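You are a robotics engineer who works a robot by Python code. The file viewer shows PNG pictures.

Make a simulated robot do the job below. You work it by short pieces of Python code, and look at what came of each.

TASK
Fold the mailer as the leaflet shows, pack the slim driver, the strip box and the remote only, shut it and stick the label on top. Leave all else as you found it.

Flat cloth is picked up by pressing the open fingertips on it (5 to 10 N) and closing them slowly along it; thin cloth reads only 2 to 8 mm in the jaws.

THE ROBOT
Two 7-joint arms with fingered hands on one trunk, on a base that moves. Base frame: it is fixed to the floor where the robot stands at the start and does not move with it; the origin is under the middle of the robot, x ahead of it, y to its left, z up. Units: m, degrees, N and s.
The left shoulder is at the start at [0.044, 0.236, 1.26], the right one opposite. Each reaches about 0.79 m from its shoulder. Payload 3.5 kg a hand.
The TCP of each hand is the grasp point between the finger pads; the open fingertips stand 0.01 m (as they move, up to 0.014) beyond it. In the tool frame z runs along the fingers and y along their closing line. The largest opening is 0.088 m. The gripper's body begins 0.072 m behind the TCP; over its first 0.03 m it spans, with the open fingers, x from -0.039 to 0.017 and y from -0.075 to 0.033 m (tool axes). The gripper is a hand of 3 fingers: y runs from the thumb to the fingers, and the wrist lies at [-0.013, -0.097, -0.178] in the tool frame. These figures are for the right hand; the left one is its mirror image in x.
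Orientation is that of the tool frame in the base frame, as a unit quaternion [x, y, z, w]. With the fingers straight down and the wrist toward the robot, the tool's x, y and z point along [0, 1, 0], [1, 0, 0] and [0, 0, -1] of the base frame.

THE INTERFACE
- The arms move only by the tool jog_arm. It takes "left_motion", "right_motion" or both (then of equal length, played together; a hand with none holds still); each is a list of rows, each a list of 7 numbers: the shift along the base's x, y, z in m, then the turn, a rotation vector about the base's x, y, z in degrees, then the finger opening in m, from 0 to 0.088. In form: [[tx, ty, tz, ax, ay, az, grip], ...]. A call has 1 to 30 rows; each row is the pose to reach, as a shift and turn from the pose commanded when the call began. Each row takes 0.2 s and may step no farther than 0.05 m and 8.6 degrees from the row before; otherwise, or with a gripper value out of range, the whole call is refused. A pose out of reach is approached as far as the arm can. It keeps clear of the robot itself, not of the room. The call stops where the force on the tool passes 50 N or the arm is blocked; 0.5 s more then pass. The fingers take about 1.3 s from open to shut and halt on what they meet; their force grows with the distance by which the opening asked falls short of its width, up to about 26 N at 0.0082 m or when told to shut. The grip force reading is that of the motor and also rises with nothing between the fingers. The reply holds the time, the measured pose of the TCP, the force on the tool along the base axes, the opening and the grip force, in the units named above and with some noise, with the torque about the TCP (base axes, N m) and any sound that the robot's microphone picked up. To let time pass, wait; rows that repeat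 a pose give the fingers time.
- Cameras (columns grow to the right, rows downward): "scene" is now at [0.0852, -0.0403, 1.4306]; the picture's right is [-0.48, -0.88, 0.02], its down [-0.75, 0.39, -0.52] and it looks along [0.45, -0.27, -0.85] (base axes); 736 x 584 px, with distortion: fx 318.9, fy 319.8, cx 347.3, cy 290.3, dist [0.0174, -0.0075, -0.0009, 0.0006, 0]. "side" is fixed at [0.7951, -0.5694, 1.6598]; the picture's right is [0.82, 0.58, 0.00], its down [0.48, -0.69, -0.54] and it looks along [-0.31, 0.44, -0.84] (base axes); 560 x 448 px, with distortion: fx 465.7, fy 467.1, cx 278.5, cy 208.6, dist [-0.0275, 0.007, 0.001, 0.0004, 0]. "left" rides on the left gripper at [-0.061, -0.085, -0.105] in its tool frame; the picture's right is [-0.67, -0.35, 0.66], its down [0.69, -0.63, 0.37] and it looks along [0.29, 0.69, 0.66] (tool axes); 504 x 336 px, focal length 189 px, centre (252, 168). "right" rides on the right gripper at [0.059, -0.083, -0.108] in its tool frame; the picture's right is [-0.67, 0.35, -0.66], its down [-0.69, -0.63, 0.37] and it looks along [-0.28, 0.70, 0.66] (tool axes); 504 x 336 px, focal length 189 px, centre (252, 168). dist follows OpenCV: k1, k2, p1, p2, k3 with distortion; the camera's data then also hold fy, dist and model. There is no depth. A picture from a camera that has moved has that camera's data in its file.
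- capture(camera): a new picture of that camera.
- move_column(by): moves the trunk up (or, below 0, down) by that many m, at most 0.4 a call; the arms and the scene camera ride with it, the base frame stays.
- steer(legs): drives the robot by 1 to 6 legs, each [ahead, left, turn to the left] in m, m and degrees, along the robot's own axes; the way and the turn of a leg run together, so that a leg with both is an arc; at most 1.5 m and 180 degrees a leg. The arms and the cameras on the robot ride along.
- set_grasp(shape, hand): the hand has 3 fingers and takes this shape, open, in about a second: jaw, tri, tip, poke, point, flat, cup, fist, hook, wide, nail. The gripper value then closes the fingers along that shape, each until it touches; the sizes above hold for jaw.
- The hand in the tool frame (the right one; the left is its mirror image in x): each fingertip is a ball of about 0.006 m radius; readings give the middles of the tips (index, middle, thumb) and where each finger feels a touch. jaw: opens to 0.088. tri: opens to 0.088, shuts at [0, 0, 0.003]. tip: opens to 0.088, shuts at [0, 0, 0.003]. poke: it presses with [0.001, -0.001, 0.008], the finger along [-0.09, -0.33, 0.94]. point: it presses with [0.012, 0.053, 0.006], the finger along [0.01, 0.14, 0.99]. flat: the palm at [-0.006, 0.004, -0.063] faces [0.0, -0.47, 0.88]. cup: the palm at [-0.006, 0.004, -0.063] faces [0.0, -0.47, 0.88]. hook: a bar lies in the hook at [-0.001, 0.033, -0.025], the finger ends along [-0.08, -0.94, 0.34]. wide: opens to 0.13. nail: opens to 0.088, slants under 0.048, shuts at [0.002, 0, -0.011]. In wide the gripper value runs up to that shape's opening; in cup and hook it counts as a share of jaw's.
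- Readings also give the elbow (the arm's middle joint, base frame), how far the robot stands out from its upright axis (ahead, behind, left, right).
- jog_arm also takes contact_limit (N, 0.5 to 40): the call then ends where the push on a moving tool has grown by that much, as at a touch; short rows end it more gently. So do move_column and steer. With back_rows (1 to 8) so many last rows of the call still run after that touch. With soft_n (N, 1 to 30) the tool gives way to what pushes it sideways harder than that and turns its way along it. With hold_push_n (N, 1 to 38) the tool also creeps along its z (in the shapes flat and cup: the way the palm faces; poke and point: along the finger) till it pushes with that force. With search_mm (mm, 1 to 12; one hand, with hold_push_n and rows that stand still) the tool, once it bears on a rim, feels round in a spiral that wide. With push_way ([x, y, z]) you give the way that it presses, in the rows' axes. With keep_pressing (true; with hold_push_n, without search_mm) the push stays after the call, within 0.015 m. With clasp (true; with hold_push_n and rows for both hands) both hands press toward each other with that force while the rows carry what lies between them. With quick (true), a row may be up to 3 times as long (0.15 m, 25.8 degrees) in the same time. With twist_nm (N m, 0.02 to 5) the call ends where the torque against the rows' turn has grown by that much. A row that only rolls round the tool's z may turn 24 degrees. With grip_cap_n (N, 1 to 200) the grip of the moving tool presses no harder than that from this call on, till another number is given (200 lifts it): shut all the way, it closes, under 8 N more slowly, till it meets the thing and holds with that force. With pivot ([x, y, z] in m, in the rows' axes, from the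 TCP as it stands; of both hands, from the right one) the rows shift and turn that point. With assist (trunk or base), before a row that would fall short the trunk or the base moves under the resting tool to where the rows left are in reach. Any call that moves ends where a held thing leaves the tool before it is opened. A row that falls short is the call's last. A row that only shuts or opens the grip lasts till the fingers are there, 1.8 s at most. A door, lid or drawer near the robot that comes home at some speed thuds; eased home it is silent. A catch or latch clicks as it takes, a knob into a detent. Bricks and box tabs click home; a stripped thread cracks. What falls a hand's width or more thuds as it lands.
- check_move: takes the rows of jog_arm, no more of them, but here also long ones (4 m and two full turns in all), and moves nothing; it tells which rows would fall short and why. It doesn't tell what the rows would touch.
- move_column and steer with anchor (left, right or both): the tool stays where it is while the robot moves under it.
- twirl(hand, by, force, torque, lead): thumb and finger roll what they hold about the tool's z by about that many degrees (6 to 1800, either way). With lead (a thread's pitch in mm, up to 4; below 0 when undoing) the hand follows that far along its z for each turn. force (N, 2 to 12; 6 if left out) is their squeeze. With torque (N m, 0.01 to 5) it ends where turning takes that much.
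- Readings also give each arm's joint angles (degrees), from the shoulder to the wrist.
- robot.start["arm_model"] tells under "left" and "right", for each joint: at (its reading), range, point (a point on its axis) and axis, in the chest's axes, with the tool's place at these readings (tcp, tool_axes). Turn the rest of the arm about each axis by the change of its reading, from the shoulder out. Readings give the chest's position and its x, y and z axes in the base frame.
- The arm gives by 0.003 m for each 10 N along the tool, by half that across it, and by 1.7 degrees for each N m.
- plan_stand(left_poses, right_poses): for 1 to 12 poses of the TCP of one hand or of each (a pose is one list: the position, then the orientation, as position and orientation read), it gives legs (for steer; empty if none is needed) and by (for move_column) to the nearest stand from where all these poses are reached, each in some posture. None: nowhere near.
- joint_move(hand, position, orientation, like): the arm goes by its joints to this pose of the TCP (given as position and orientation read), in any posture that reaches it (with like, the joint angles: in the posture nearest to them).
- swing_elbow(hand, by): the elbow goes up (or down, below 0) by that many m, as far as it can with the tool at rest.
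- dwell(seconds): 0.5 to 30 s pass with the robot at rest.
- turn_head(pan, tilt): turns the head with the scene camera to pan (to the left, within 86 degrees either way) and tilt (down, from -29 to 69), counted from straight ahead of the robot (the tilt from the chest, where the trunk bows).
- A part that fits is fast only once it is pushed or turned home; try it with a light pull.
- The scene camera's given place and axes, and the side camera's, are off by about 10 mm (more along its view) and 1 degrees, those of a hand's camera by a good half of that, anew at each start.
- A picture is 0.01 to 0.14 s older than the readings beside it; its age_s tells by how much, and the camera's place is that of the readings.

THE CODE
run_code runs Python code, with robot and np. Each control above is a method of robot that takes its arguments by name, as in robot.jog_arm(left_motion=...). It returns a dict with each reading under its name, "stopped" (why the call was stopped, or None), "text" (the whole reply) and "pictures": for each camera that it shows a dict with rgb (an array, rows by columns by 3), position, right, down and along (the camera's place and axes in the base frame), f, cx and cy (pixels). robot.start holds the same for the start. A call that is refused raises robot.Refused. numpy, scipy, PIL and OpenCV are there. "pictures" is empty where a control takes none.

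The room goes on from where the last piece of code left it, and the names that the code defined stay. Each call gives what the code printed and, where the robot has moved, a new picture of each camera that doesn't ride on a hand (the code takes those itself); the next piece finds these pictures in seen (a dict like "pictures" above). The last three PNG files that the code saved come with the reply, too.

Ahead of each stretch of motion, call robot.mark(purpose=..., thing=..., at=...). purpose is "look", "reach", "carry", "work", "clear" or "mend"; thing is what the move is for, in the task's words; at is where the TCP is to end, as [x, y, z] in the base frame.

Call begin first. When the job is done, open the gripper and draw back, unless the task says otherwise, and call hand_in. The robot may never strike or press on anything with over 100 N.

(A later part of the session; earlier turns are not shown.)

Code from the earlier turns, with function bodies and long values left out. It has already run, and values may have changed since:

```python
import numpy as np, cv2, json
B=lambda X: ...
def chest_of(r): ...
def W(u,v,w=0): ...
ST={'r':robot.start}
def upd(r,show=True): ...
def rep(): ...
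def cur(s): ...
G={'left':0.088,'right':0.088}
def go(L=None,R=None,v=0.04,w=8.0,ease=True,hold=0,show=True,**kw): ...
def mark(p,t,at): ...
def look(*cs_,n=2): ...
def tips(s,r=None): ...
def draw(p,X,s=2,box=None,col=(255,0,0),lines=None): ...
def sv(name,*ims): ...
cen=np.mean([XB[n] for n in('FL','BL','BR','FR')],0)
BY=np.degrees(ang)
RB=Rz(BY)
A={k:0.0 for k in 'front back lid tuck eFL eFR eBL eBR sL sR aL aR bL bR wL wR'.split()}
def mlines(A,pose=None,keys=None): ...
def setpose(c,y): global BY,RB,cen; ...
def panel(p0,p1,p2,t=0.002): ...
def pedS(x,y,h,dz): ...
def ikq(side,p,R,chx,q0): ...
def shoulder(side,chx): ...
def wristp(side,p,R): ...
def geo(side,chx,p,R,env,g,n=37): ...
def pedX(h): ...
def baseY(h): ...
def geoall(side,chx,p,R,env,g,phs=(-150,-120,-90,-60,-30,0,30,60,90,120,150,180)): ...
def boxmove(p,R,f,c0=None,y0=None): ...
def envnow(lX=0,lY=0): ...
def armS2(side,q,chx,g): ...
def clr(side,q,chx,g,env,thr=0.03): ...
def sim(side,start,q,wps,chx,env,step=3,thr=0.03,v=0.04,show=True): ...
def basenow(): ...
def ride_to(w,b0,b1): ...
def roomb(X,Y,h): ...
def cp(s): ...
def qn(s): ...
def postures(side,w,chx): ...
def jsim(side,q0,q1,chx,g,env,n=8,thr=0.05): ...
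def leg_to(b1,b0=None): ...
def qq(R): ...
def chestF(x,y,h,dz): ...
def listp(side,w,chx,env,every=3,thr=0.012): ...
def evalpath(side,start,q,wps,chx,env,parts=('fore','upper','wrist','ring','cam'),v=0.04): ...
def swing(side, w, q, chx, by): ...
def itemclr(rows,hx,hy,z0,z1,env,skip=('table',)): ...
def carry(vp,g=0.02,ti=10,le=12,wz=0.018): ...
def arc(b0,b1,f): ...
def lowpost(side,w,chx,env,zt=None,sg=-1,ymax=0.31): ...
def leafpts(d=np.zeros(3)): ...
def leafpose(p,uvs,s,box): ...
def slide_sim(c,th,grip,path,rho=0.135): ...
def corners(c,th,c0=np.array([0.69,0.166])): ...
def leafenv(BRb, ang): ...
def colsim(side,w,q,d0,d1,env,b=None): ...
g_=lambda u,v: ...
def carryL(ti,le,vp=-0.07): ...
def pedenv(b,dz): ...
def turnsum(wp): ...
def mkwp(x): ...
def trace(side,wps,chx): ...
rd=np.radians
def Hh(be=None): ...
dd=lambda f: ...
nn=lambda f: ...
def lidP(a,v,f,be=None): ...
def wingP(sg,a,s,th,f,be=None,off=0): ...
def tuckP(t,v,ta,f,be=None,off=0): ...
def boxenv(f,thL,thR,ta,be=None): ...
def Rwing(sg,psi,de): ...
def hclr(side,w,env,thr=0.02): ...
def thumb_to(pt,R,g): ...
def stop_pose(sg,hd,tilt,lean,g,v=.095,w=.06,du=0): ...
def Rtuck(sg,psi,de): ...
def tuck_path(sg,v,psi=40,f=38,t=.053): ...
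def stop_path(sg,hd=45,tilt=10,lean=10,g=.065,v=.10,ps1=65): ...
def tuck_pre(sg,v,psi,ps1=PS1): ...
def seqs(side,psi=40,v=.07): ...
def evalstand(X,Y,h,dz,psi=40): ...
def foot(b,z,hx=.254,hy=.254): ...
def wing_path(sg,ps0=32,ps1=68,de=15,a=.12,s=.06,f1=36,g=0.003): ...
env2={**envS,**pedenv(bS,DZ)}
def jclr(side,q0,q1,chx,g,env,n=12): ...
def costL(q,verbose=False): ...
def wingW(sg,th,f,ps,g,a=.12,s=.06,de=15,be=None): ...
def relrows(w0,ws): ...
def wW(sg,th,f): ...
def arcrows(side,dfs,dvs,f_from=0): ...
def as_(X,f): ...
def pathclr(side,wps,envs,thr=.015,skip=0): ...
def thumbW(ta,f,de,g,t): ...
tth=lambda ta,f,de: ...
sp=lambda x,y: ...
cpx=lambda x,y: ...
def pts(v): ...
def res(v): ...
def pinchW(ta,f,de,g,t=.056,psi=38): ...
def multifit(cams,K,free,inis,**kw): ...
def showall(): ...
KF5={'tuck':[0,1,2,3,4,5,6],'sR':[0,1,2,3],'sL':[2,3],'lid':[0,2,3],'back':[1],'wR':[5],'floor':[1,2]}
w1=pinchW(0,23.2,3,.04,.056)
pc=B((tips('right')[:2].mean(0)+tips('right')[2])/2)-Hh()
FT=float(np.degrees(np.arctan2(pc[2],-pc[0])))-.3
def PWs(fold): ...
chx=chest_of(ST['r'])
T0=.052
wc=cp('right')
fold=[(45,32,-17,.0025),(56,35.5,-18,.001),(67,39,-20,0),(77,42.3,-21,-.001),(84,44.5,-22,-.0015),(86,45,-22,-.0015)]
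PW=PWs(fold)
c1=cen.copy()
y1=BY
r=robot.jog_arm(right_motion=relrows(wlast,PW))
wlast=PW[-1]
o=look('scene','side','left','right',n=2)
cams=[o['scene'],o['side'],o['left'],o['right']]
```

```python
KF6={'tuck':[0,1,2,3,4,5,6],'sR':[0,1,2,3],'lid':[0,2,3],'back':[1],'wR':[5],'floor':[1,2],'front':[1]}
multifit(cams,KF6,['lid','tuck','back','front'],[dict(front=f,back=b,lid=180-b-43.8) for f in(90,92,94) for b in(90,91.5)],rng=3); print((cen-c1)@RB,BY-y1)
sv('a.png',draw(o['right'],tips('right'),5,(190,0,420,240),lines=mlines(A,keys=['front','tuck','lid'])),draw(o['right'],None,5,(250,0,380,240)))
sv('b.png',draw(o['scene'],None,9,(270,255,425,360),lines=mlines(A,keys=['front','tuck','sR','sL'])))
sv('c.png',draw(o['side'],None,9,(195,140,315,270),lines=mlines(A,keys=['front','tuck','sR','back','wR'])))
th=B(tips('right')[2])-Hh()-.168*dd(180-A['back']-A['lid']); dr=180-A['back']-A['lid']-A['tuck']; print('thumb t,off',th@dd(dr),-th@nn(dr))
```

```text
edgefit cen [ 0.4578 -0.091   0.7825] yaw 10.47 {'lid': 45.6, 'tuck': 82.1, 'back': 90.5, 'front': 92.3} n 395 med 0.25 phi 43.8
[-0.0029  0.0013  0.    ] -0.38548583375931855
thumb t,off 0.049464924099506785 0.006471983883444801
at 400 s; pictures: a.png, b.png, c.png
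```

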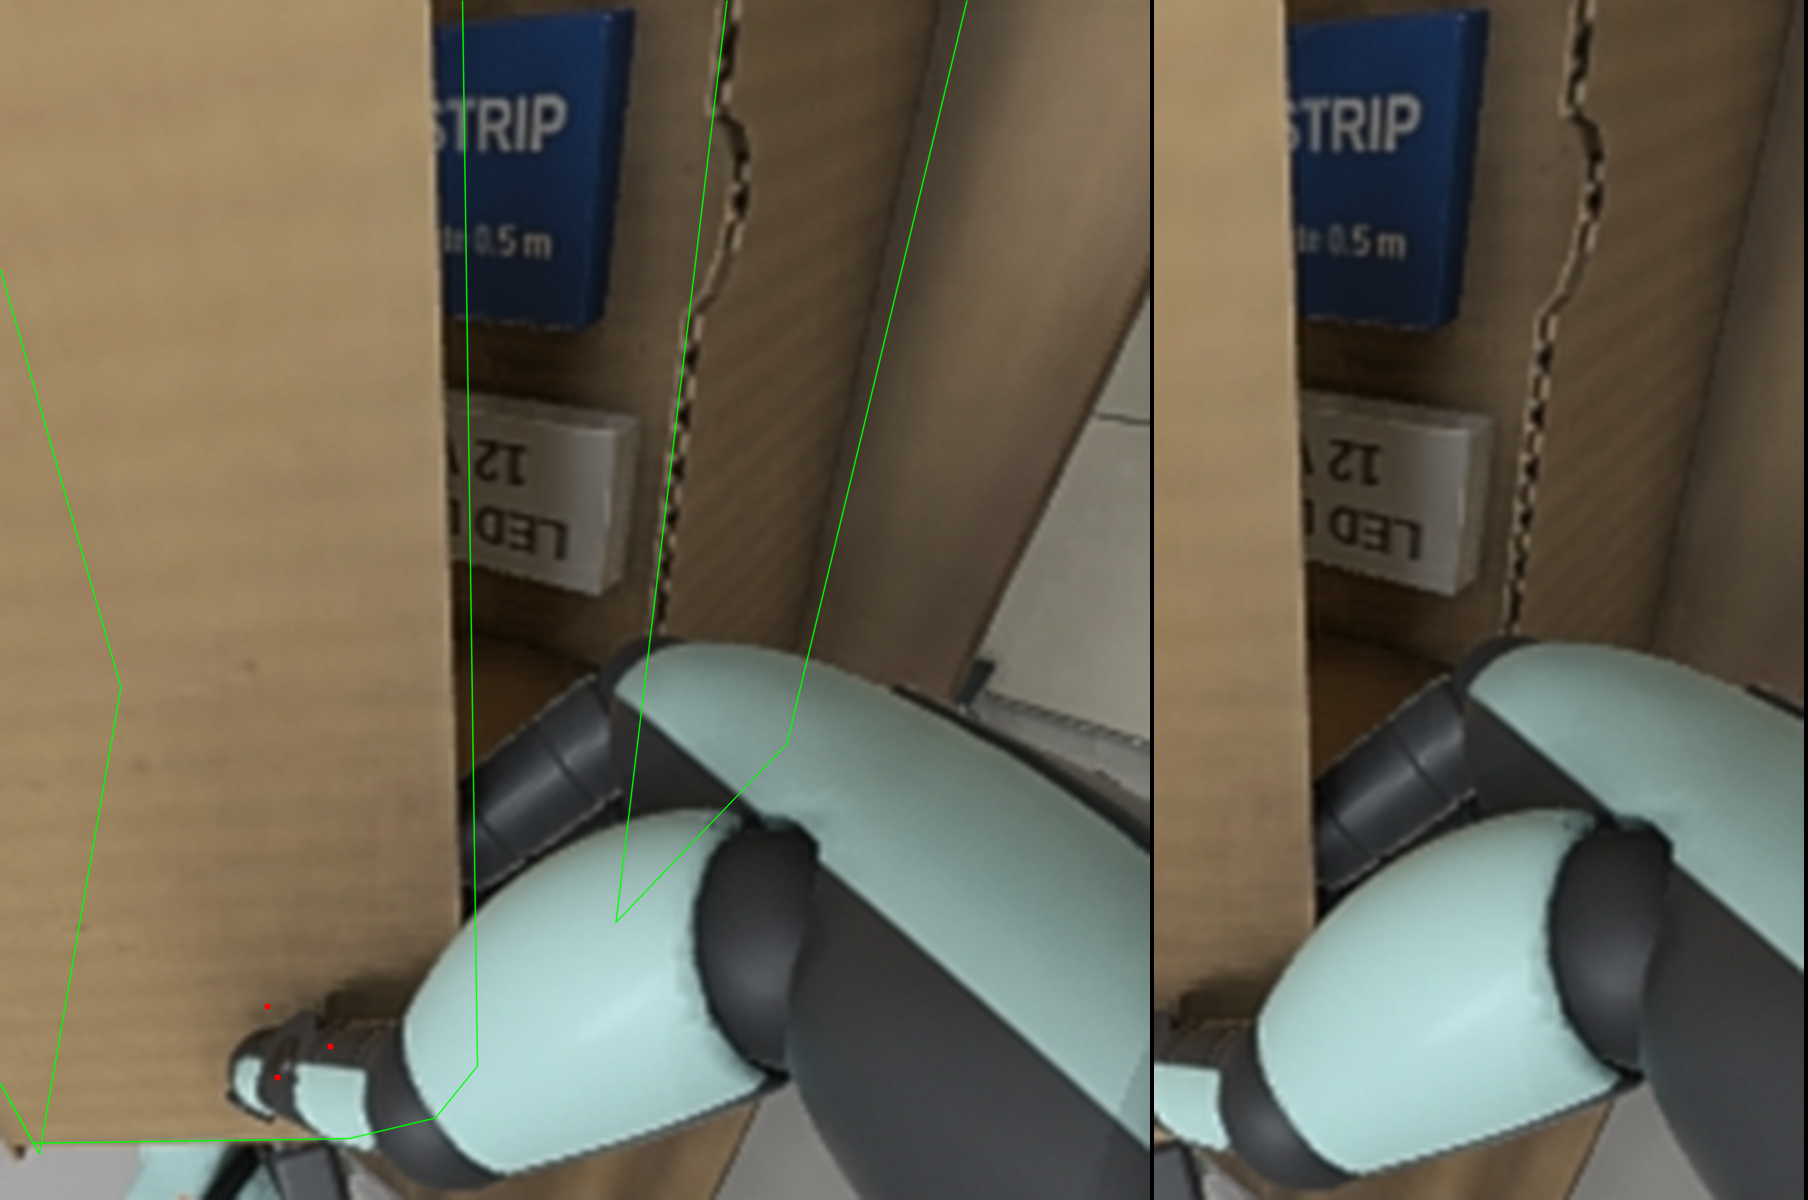

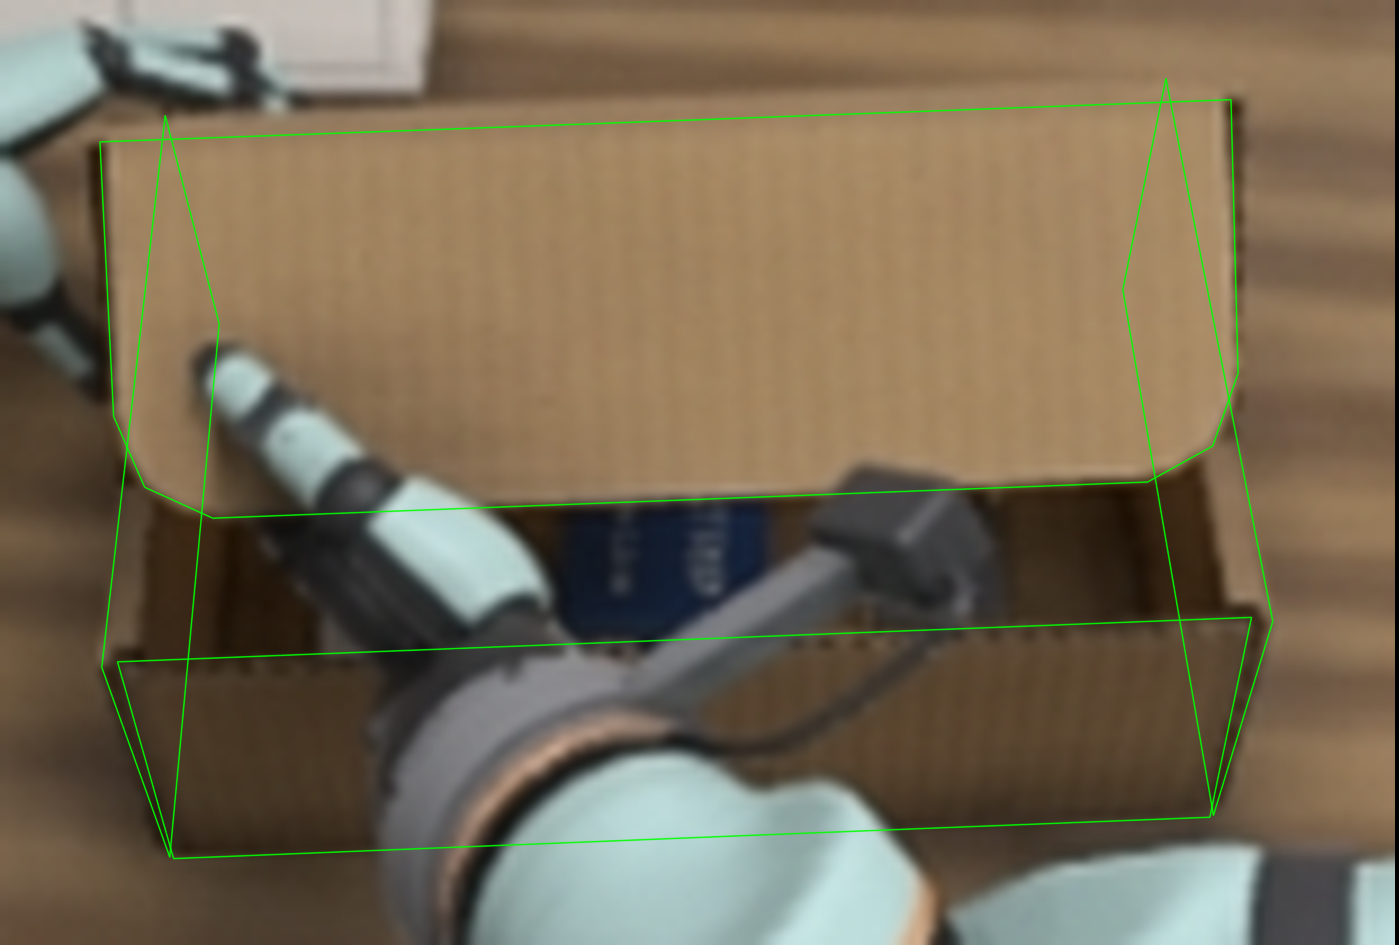

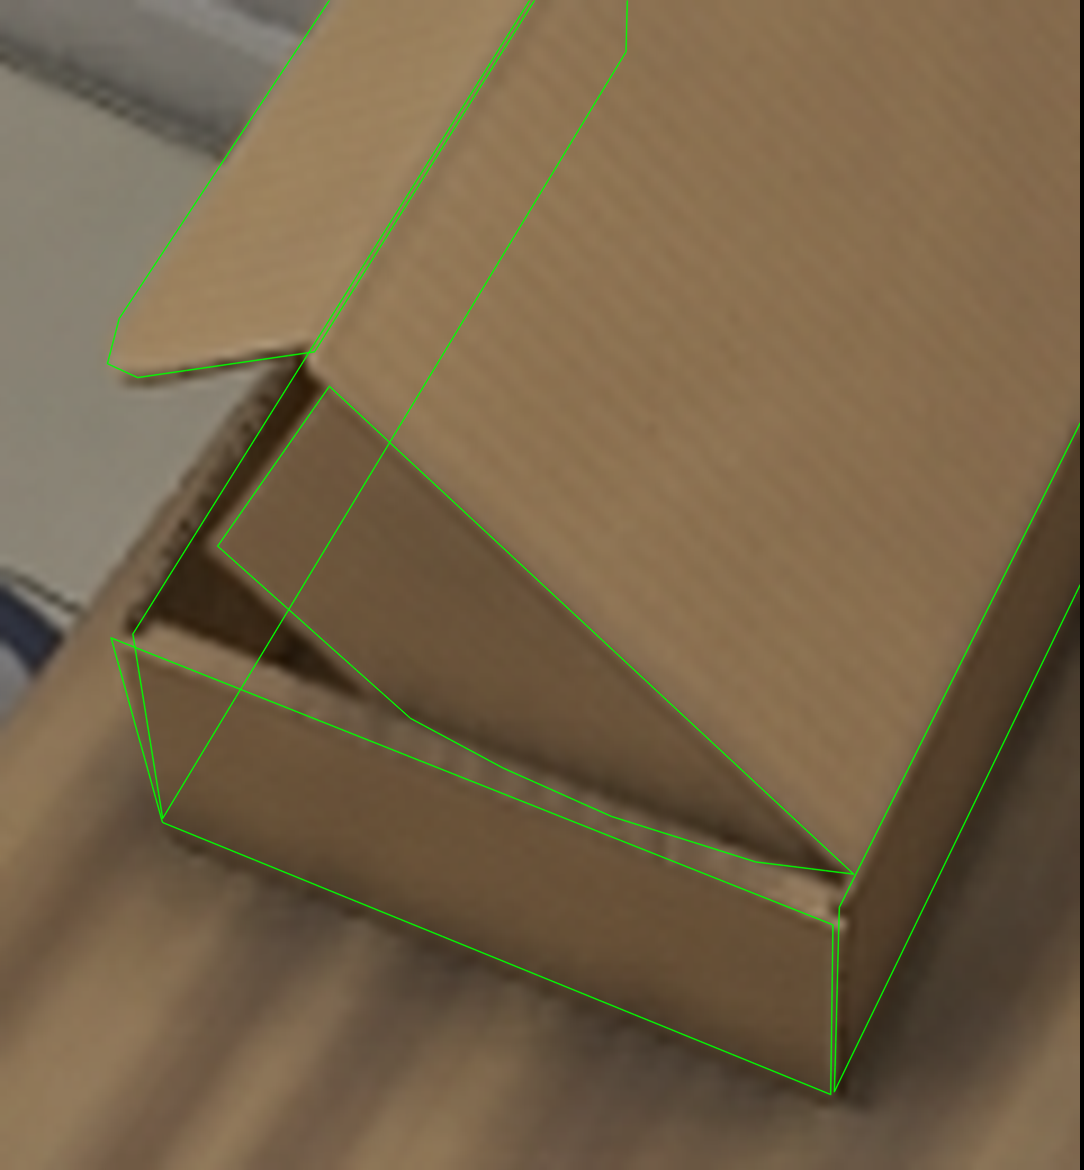

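```python
chx=chest_of(ST['r']); f_now=180-A['back']-A['lid']
pc=B((tips('right')[:2].mean(0)+tips('right')[2])/2)-Hh()-.168*dd(f_now); dr=f_now-A['tuck']; T0=float(pc@dd(dr)); print('pinch t',T0,-pc@nn(dr))
VT=.0912; t1=.0495; m0=-22-dr
def thumbW(ta,f,de,g,t,psi=38,off=.0065):
    R=Rtuck(-1,psi,de); return (thumb_to(tuckP(t,VT,ta,f,off=off),R,g),R,g)
tth=lambda ta,f,de: t1-.006*rd(de-(f-ta)-m0)
wa=pinchW(A['tuck'],f_now,-22,0,T0); wb=pinchW(90,44.5,-22,0,T0); first=(wlast[0]+wb[0]-wa[0],wlast[1],0.)
dF=wlast[0]-cur('right')[0]; print('deflection',(dF@RB).round(4),'thumb model check',(B(thumbW(A['tuck'],f_now,-22,0,t1)[0])-B(cur('right')[0])).round(4))
push=[(93,44.5,-20,.010),(96,44.5,-14,.022),(98,44.5,-7,.034),(100,44,1,.04),(101,43.5,9,.04),(102,42.5,17,.04),(103,41,25,.04),(104,39.5,32,.04),(105,38,37,.04),(105.5,37,39,.04)]
TW=[thumbW(ta,f,de,g,tth(ta,f,de)) for ta,f,de,g in push]; TW=[(w[0]+RB@np.array([.0015,0,-.0005]),w[1],w[2]) for w in TW]
def boxenv2(f,ta):
    e=boxenv(f,89,89,ta); e['fr']=panel(W(-.086,-.131,0),W(-.086,.131,0),W(-.086,-.131,.087),.0015); return e
print(B(first[0]).round(3))
for (ta,f,de,g),w in zip(push,TW): print(ta,f,de,round(tth(ta,f,de),4),B(w[0]).round(3),hclr('right',w,boxenv2(f,ta),.012))
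print(evalpath('right',cp('right'),qn('right'),[first]+TW,chx,env2)[1:])
```

```text
pinch t 0.05068562840227024 0.0012840943173100482
deflection [ 0.0022 -0.0008  0.0011] thumb model check [-0.0015  0.0013  0.0006]
[-0.067  0.088  0.169]
93 44.5 -20 0.0482 [-0.066  0.09   0.162] {'tuck:idxT': 9, 'tuck:mid': 7, 'tuck:thT': -2, 'tuck:th': 6, 'tuck:idx': 7, 'tuck:midT': 5}
96 44.5 -14 0.0473 [-0.063  0.09   0.154] {'tuck:mid': 12, 'tuck:thT': -3, 'tuck:th': 6, 'tuck:idx': 11, 'tuck:midT': 12}
98 44.5 -7 0.0463 [-0.063  0.09   0.148] {'tuck:thT': -3, 'tuck:th': 6}
100 44 1 0.0452 [-0.065  0.09   0.143] {'tuck:thT': -3, 'tuck:th': 6}
101 43.5 9 0.0442 [-0.068  0.09   0.143] {'tuck:thT': -3, 'tuck:th': 7, 'tuck:midT': 11}
102 42.5 17 0.0432 [-0.072  0.09   0.142] {'tuck:idxT': 10, 'tuck:thT': -3, 'tuck:th': 8, 'tuck:idx': 11, 'tuck:midT': 9}
103 41 25 0.0421 [-0.076  0.09   0.14 ] {'tuck:idxT': 8, 'tuck:thT': -3, 'tuck:th': 8, 'tuck:idx': 11, 'tuck:midT': 9}
104 39.5 32 0.0411 [-0.08   0.09   0.138] {'tuck:idxT': 8, 'tuck:thT': -3, 'tuck:th': 7}
105 38 37 0.0403 [-0.083  0.09   0.136] {'tuck:idxT': 11, 'tuck:thT': -3, 'tuck:th': 7}
105.5 37 39 0.0399 [-0.084  0.09   0.134] {'tuck:thT': -3, 'tuck:th': 6}
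(array([  89.2916,   10.8029,  -95.5872,   74.1693,  110.2399,  -43.4229, -135.3283]), {'jm': 33, 'miss': 0.0, 'clr': (85, 'ped1:wrist'), 'dq': 19, 'ez': (1.07, 1.21)})
at 400 s; pictures: none, as the robot has not moved
```

```python
push=[(a,b_,c_,(.044 if g==.04 else g)) for a,b_,c_,g in push]
TW=[thumbW(ta,f,de,g,tth(ta,f,de)) for ta,f,de,g in push]; TW=[(w[0]+RB@np.array([.0015,-.001,-.0003]),w[1],w[2]) for w in TW]
c1=cen.copy(); y1=BY
mark('work','mailer tuck flap',TW[-1][0])
r=robot.jog_arm(right_motion=relrows(wlast,[first]+TW)); upd(r,False); G['right']=.044; rep()
if not r['stopped']: wlast=TW[-1]
o=look('scene','side','left','right',n=2); cams=[o['scene'],o['side'],o['left'],o['right']]
multifit(cams,KF6,['lid','tuck'],[dict(lid=180-A['back']-f,tuck=t) for f,t in[(37,105),(35,101),(39,104),(34,97),(37,100),(32,92),(41,108)]],rng=4); print((cen-c1)@RB,BY-y1)
showall()
f_now=180-A['back']-A['lid']; th=B(tips('right')[2])-Hh()-.168*dd(f_now); dr=f_now-A['tuck']; print('thumb t,off',th@dd(dr),-th@nn(dr))
```

```text
t 402.3 stopped: None
  l p [0.5002 0.0376 0.8277] box [0.065  0.1188 0.0452] F [4.9, 0.6, 2.9] M [-0.03, 0.05, 0.08] w 0.0698 gf 0.0 
     q [66.6, 46.5, -120.6, 48.2, 41.2, 53.9, 62.3] el [0.2241, 0.1947, 1.1389]
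  r p [ 0.3553 -0.0191  0.9151] box [-0.0878  0.0893  0.1326] F [-3.6, 0.4, 2.8] M [0.03, -0.15, 0.06] w 0.0439 gf 0.2 
     q [89.2, 11.1, -96.2, 75.8, 107.7, -42.3, -133.4] el [0.2315, -0.3804, 1.1958]
  > left_touch: [[-0.0101, 0.033, -0.0317], -, -]
  > right_touch: [-, -, [0.0047, -0.0306, 0.0098]]
  > right joints allow a turn about the tool's z of: [170.0, -80.0]
  > stops so far: 2
edgefit cen [ 0.4575 -0.0925  0.7825] yaw 10.72 {'lid': 51.2, 'tuck': 103.3} n 363 med 0.26 phi 38.3
[-0.0006 -0.0014  0.    ] 0.25313012024887094
[[0.0932 0.0927 0.0589]
 [0.1029 0.1009 0.0514]
 [0.0337 0.1411 0.0283]] [[-0.099   0.0891  0.1069]
 [-0.1066  0.1004  0.1127]
 [-0.0662  0.0915  0.153 ]]
thumb t,off 0.04410363117933636 0.003143621298430371
at 402 s; pictures: scene, side, a.png, b.png
```

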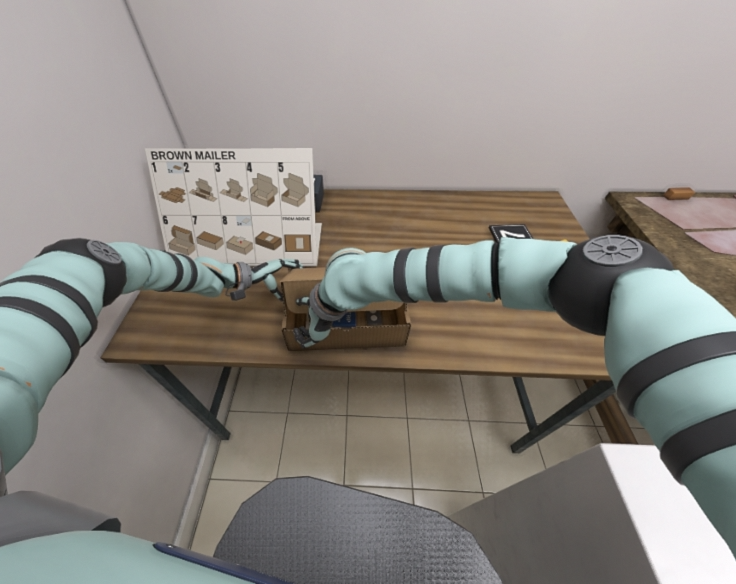

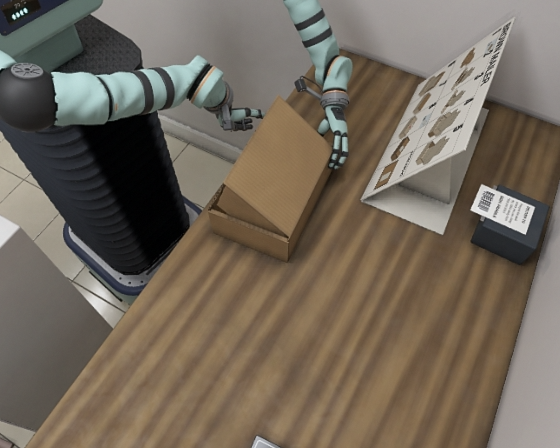

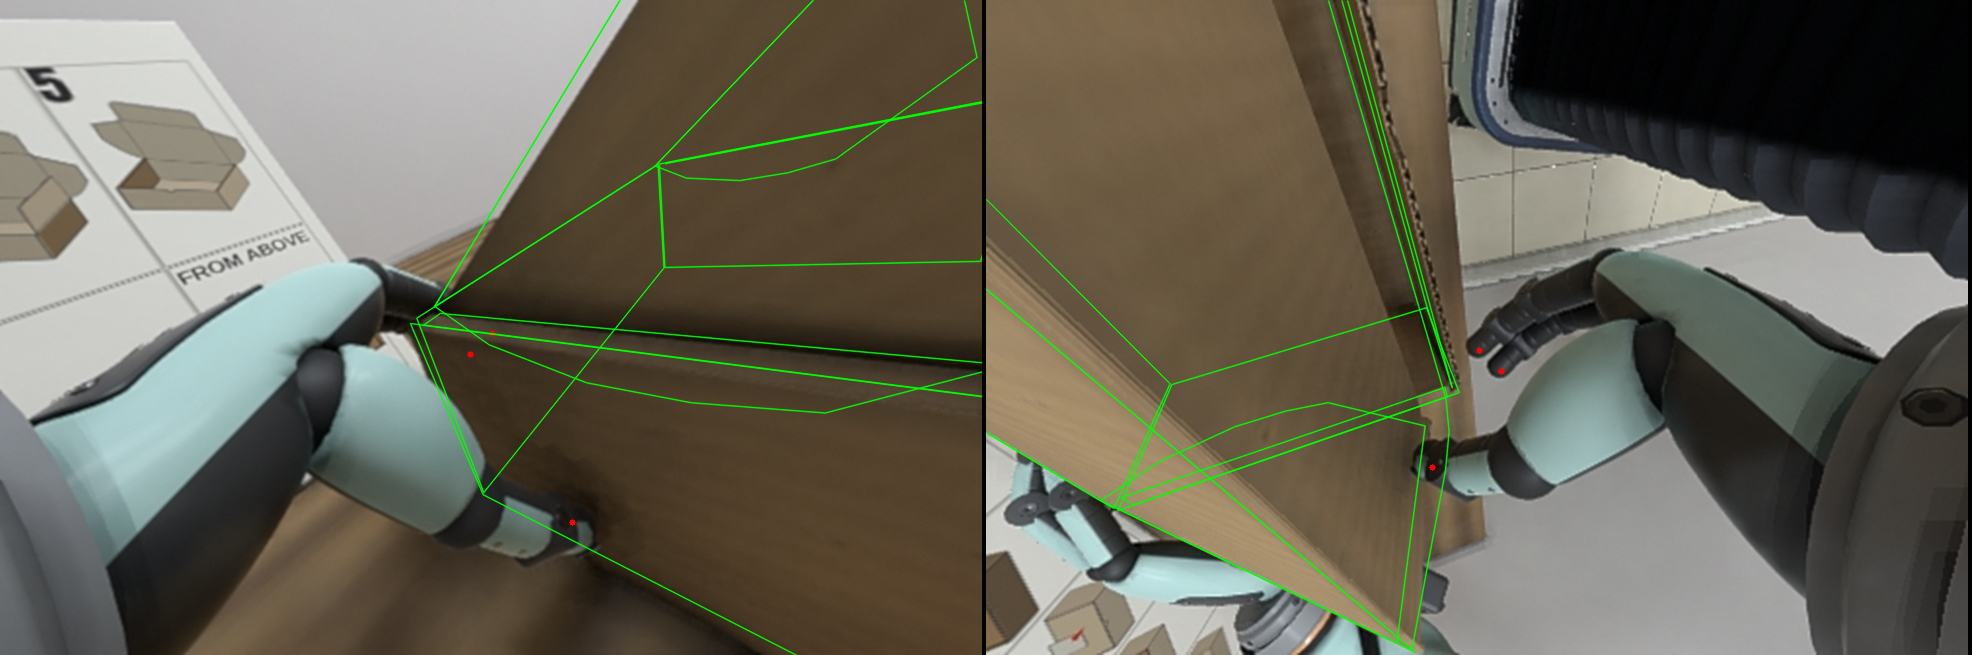

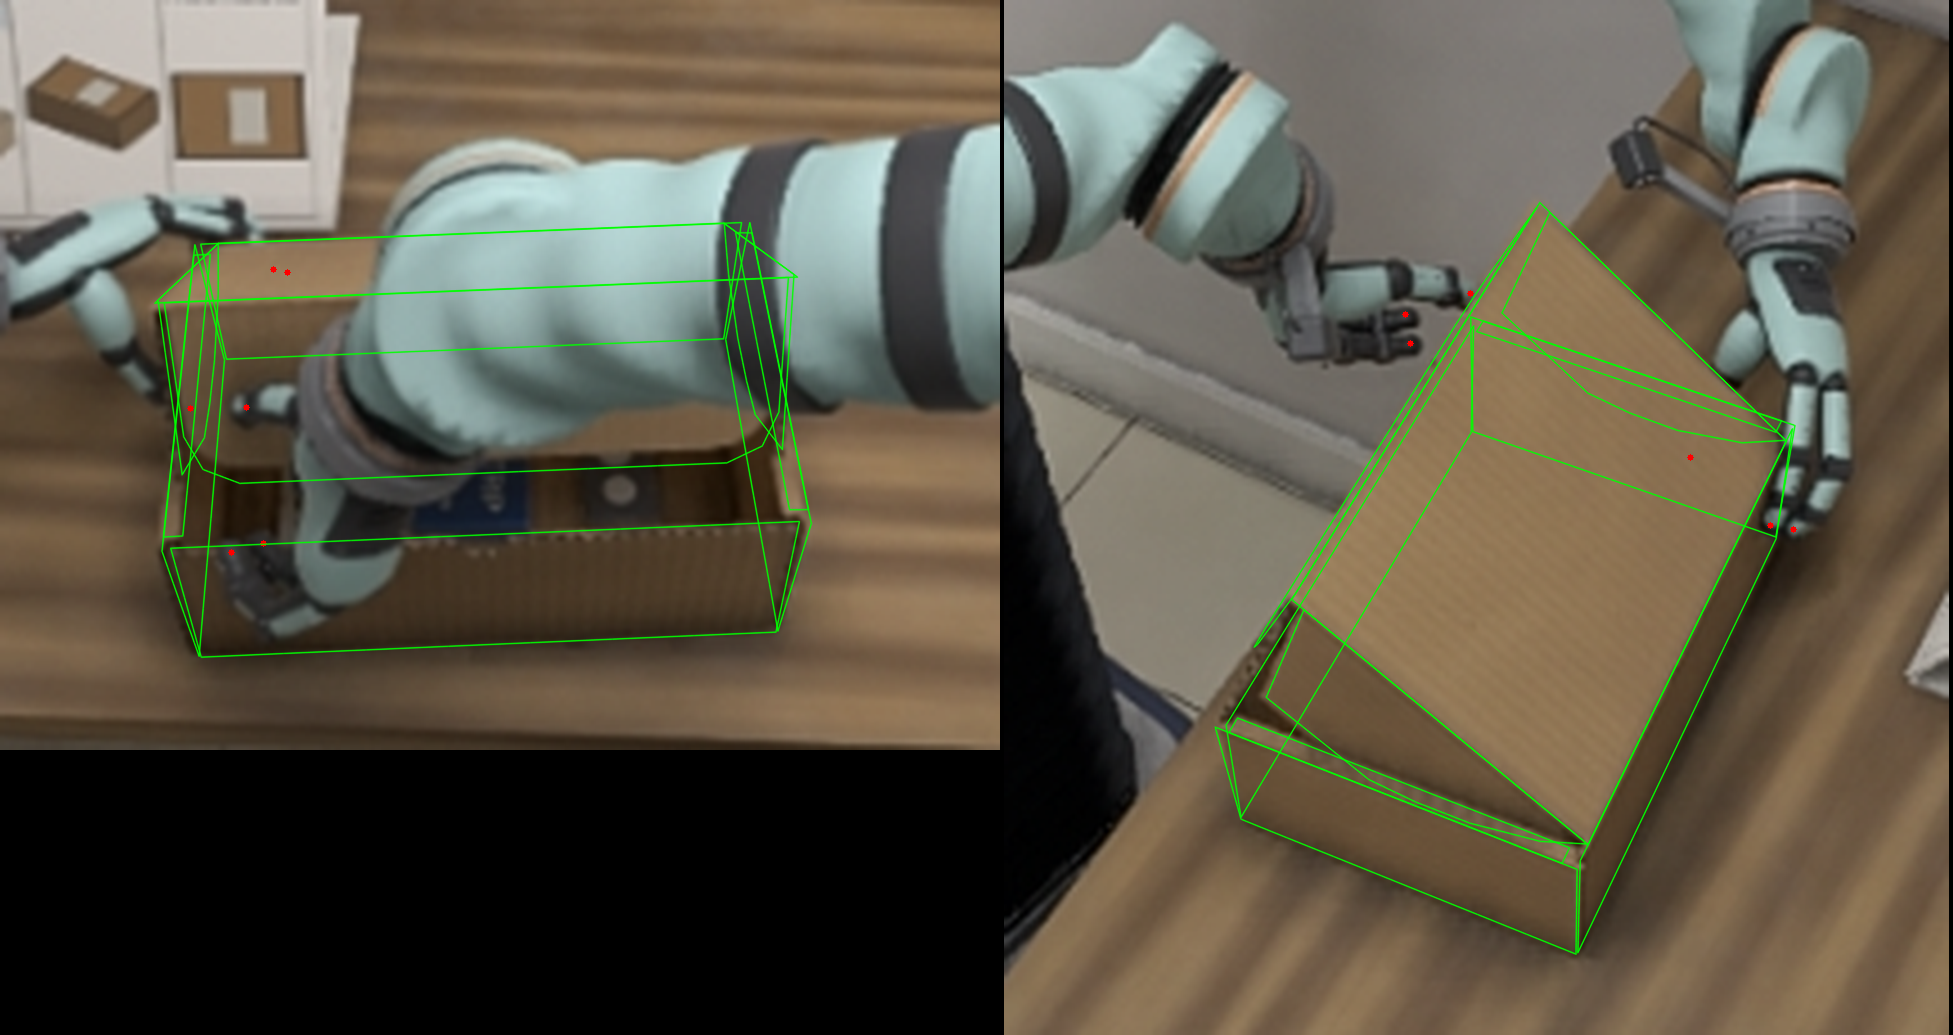

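```python
KF7={'tuck':[0,1,2,3,4],'sR':[0,1,2,3],'lid':[0,2],'back':[1],'wR':[5],'floor':[1,2],'front':[1]}
multifit(cams,KF7,['lid','tuck','front'],[dict(lid=180-A['back']-f,tuck=t,front=fr) for f,t in[(38.5,108),(38.5,110),(38.5,112),(39.5,111)] for fr in(90,91.5)],rng=3); print((cen-c1)@RB,BY-y1)
showall()
f_now=180-A['back']-A['lid']; th=B(tips('right')[2])-Hh()-.168*dd(f_now); dr=f_now-A['tuck']; print('thumb t,off',th@dd(dr),-th@nn(dr),'tip',B(tuckP(.08,0,A['tuck'],f_now)))
sv('c.png',draw(o['right'],None,4,(130,0,290,336)),draw(o['right'],None,4,(130,0,290,336),lines=mlines(A,keys=['front','tuck'])))
```

```text
edgefit cen [ 0.4574 -0.0924  0.7825] yaw 10.69 {'lid': 51.2, 'tuck': 111.9, 'front': 90.9} n 333 med 0.26 phi 38.3
[-0.0007 -0.0013  0.    ] 0.21623496057114266
[[0.0932 0.0926 0.0589]
 [0.103  0.1008 0.0514]
 [0.0337 0.141  0.0283]] [[-0.0989  0.0889  0.1069]
 [-0.1065  0.1002  0.1127]
 [-0.0661  0.0913  0.153 ]]
thumb t,off 0.043082303434136916 0.009650470180299941 tip [-0.0673 -0.      0.1149]
at 402 s; pictures: a.png, b.png, c.png
```

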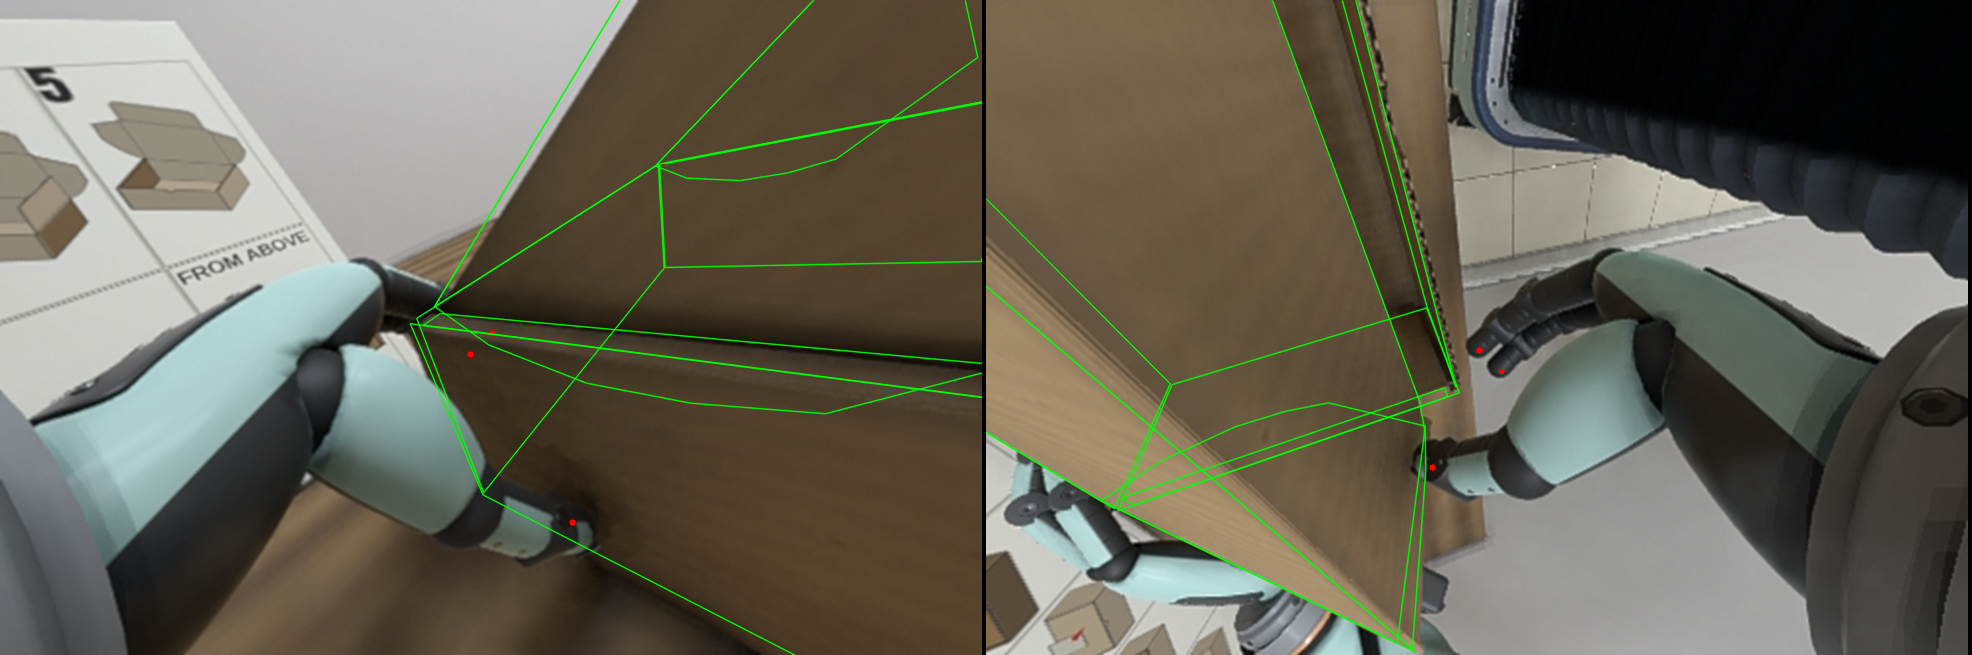

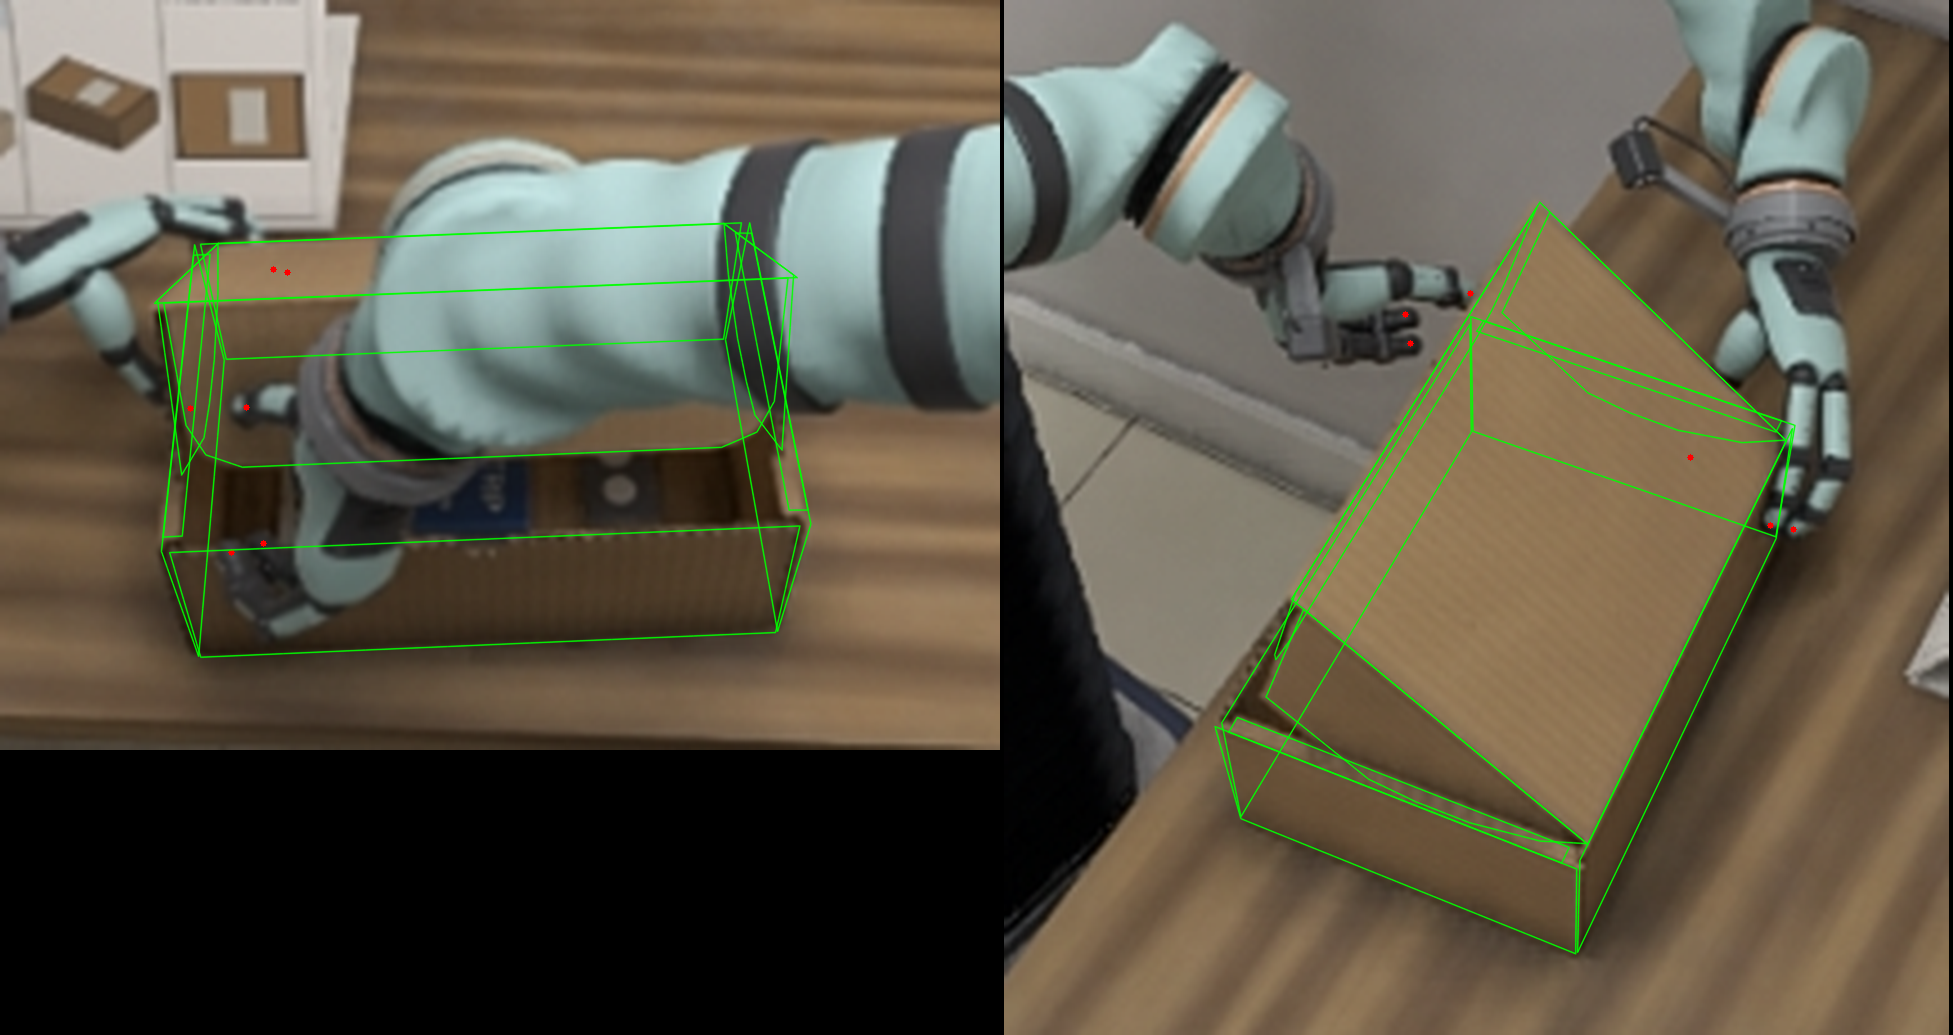

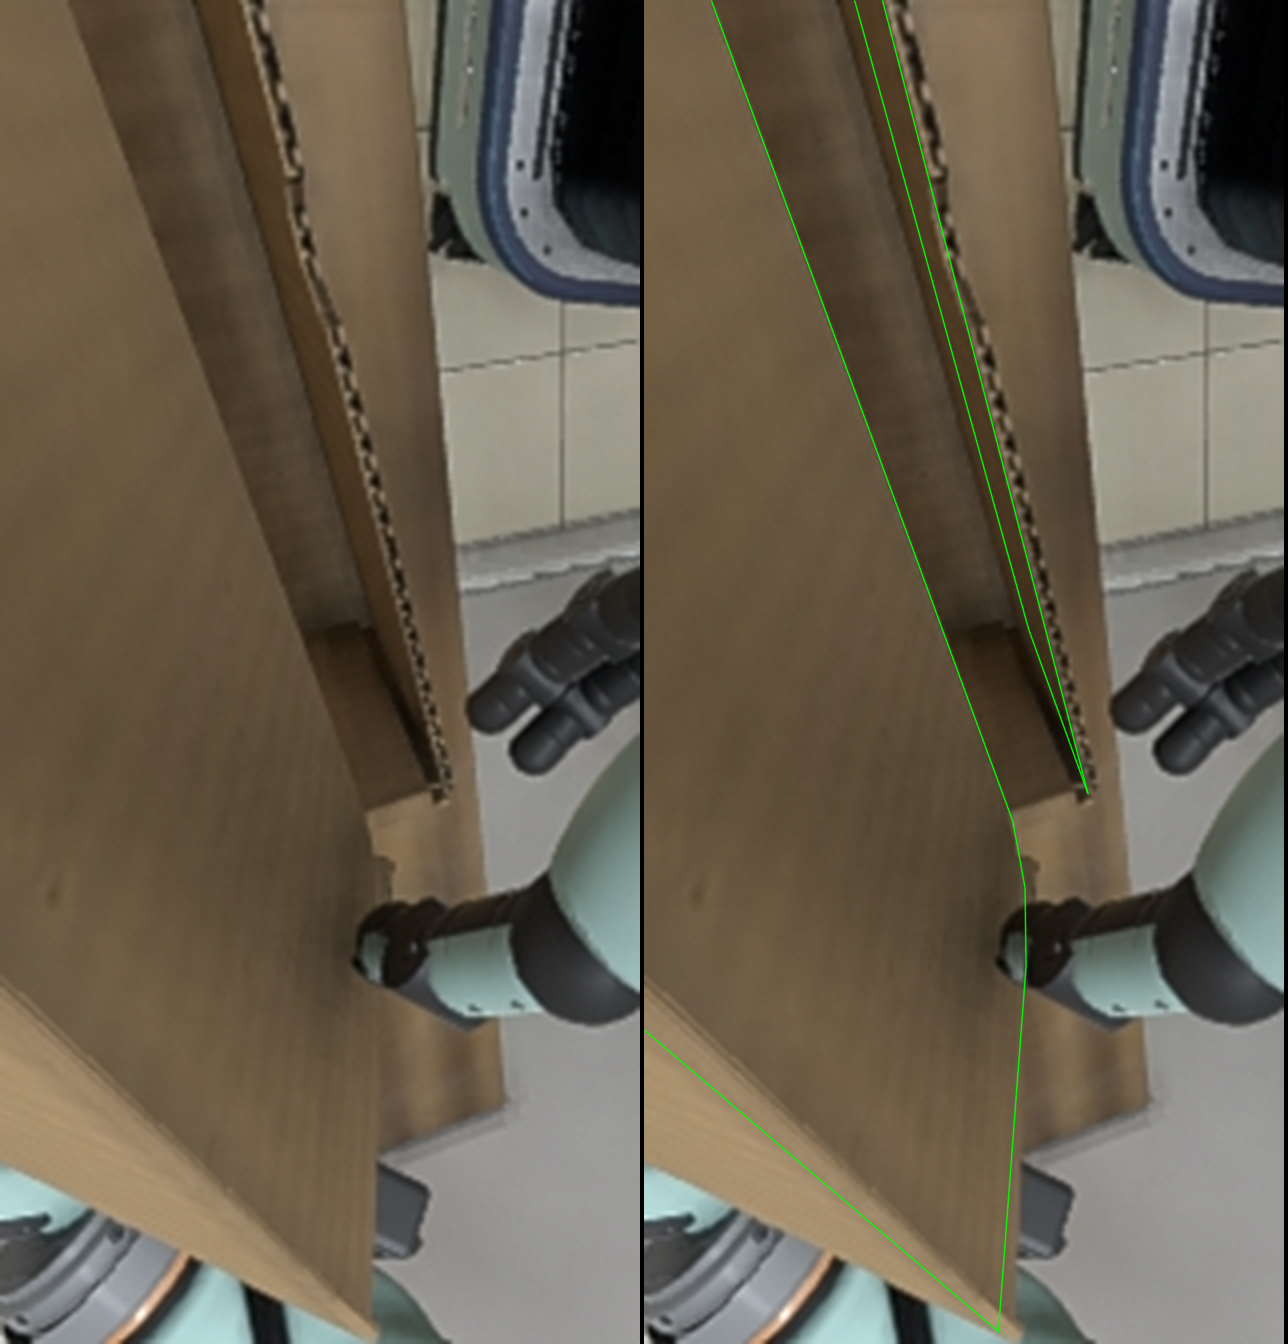

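```python
TH0=B(tips('right')[2]); F1=f_now; TA1=A['tuck']; tt=float(th@dd(dr)); of=float(-th@nn(dr))
def thd(ta,f): return tuckP(tt,0,ta,f,off=of)-tuckP(tt,0,TA1,F1,off=of)
rows=[[*map(float,thd(ta,f)),0,0,0,.044] for ta,f in[(TA1+.3,F1-1.5),(TA1+.5,F1-4),(TA1+.5,F1-6.5),(TA1+.5,F1-8)]]
c1=cen.copy(); y1=BY
mark('work','mailer lid',cur('right')[0]+np.array(rows[-1][:3]))
r=robot.jog_arm(right_motion=rows); upd(r,False); rep()
o=look('scene','side','left','right',n=2); cams=[o['scene'],o['side'],o['left'],o['right']]
multifit(cams,KF7,['lid','tuck'],[dict(lid=180-A['back']-f,tuck=t) for f,t in[(30.3,112),(32,113),(34,114),(36,115),(38,116),(31,109)]],rng=3); print((cen-c1)@RB,BY-y1)
showall()
f_now=180-A['back']-A['lid']; th=B(tips('right')[2])-Hh()-.168*dd(f_now); dr=f_now-A['tuck']; print('thumb t,off',th@dd(dr),-th@nn(dr),'tip',B(tuckP(.08,0,A['tuck'],f_now)))
```

```text
t 403.6 stopped: None
  l p [0.5    0.0374 0.8272] box [0.0659 0.1196 0.0447] F [3.6, -0.2, 1.5] M [-0.06, 0.04, 0.06] w 0.0693 gf 0.1 
     q [66.6, 46.5, -120.6, 48.3, 41.2, 53.9, 62.2] el [0.2249, 0.1966, 1.1365]
  r p [ 0.3481 -0.0184  0.8922] box [-0.0937  0.0929  0.1097] F [-2.8, -0.6, 1.9] M [0.04, -0.14, -0.04] w 0.0457 gf 0.1 
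     q [86.9, 9.8, -97.4, 74.7, 104.9, -40.6, -133.1] el [0.2321, -0.3762, 1.1828]
  > left_touch: [[-0.0083, 0.0369, 0.0048], -, -]
  > right_touch: [-, -, [0.003, -0.0341, 0.0095]]
  > right joints allow a turn about the tool's z of: [170.0, -70.0]
  > stops so far: 2
edgefit cen [ 0.4578 -0.0915  0.7825] yaw 10.58 {'lid': 55.4, 'tuck': 112.9} n 315 med 0.28 phi 34.1
[0.0005 0.0008 0.    ] -0.10196801235857222
[[0.0927 0.0935 0.0593]
 [0.102  0.1    0.0509]
 [0.0328 0.1402 0.0279]] [[-0.1066  0.09    0.084 ]
 [-0.1142  0.1013  0.0899]
 [-0.0726  0.0944  0.1314]]
thumb t,off 0.05331227911173024 0.010580839945929845 tip [-0.0674 -0.      0.1032]
at 404 s; pictures: scene, side, a.png, b.png
```

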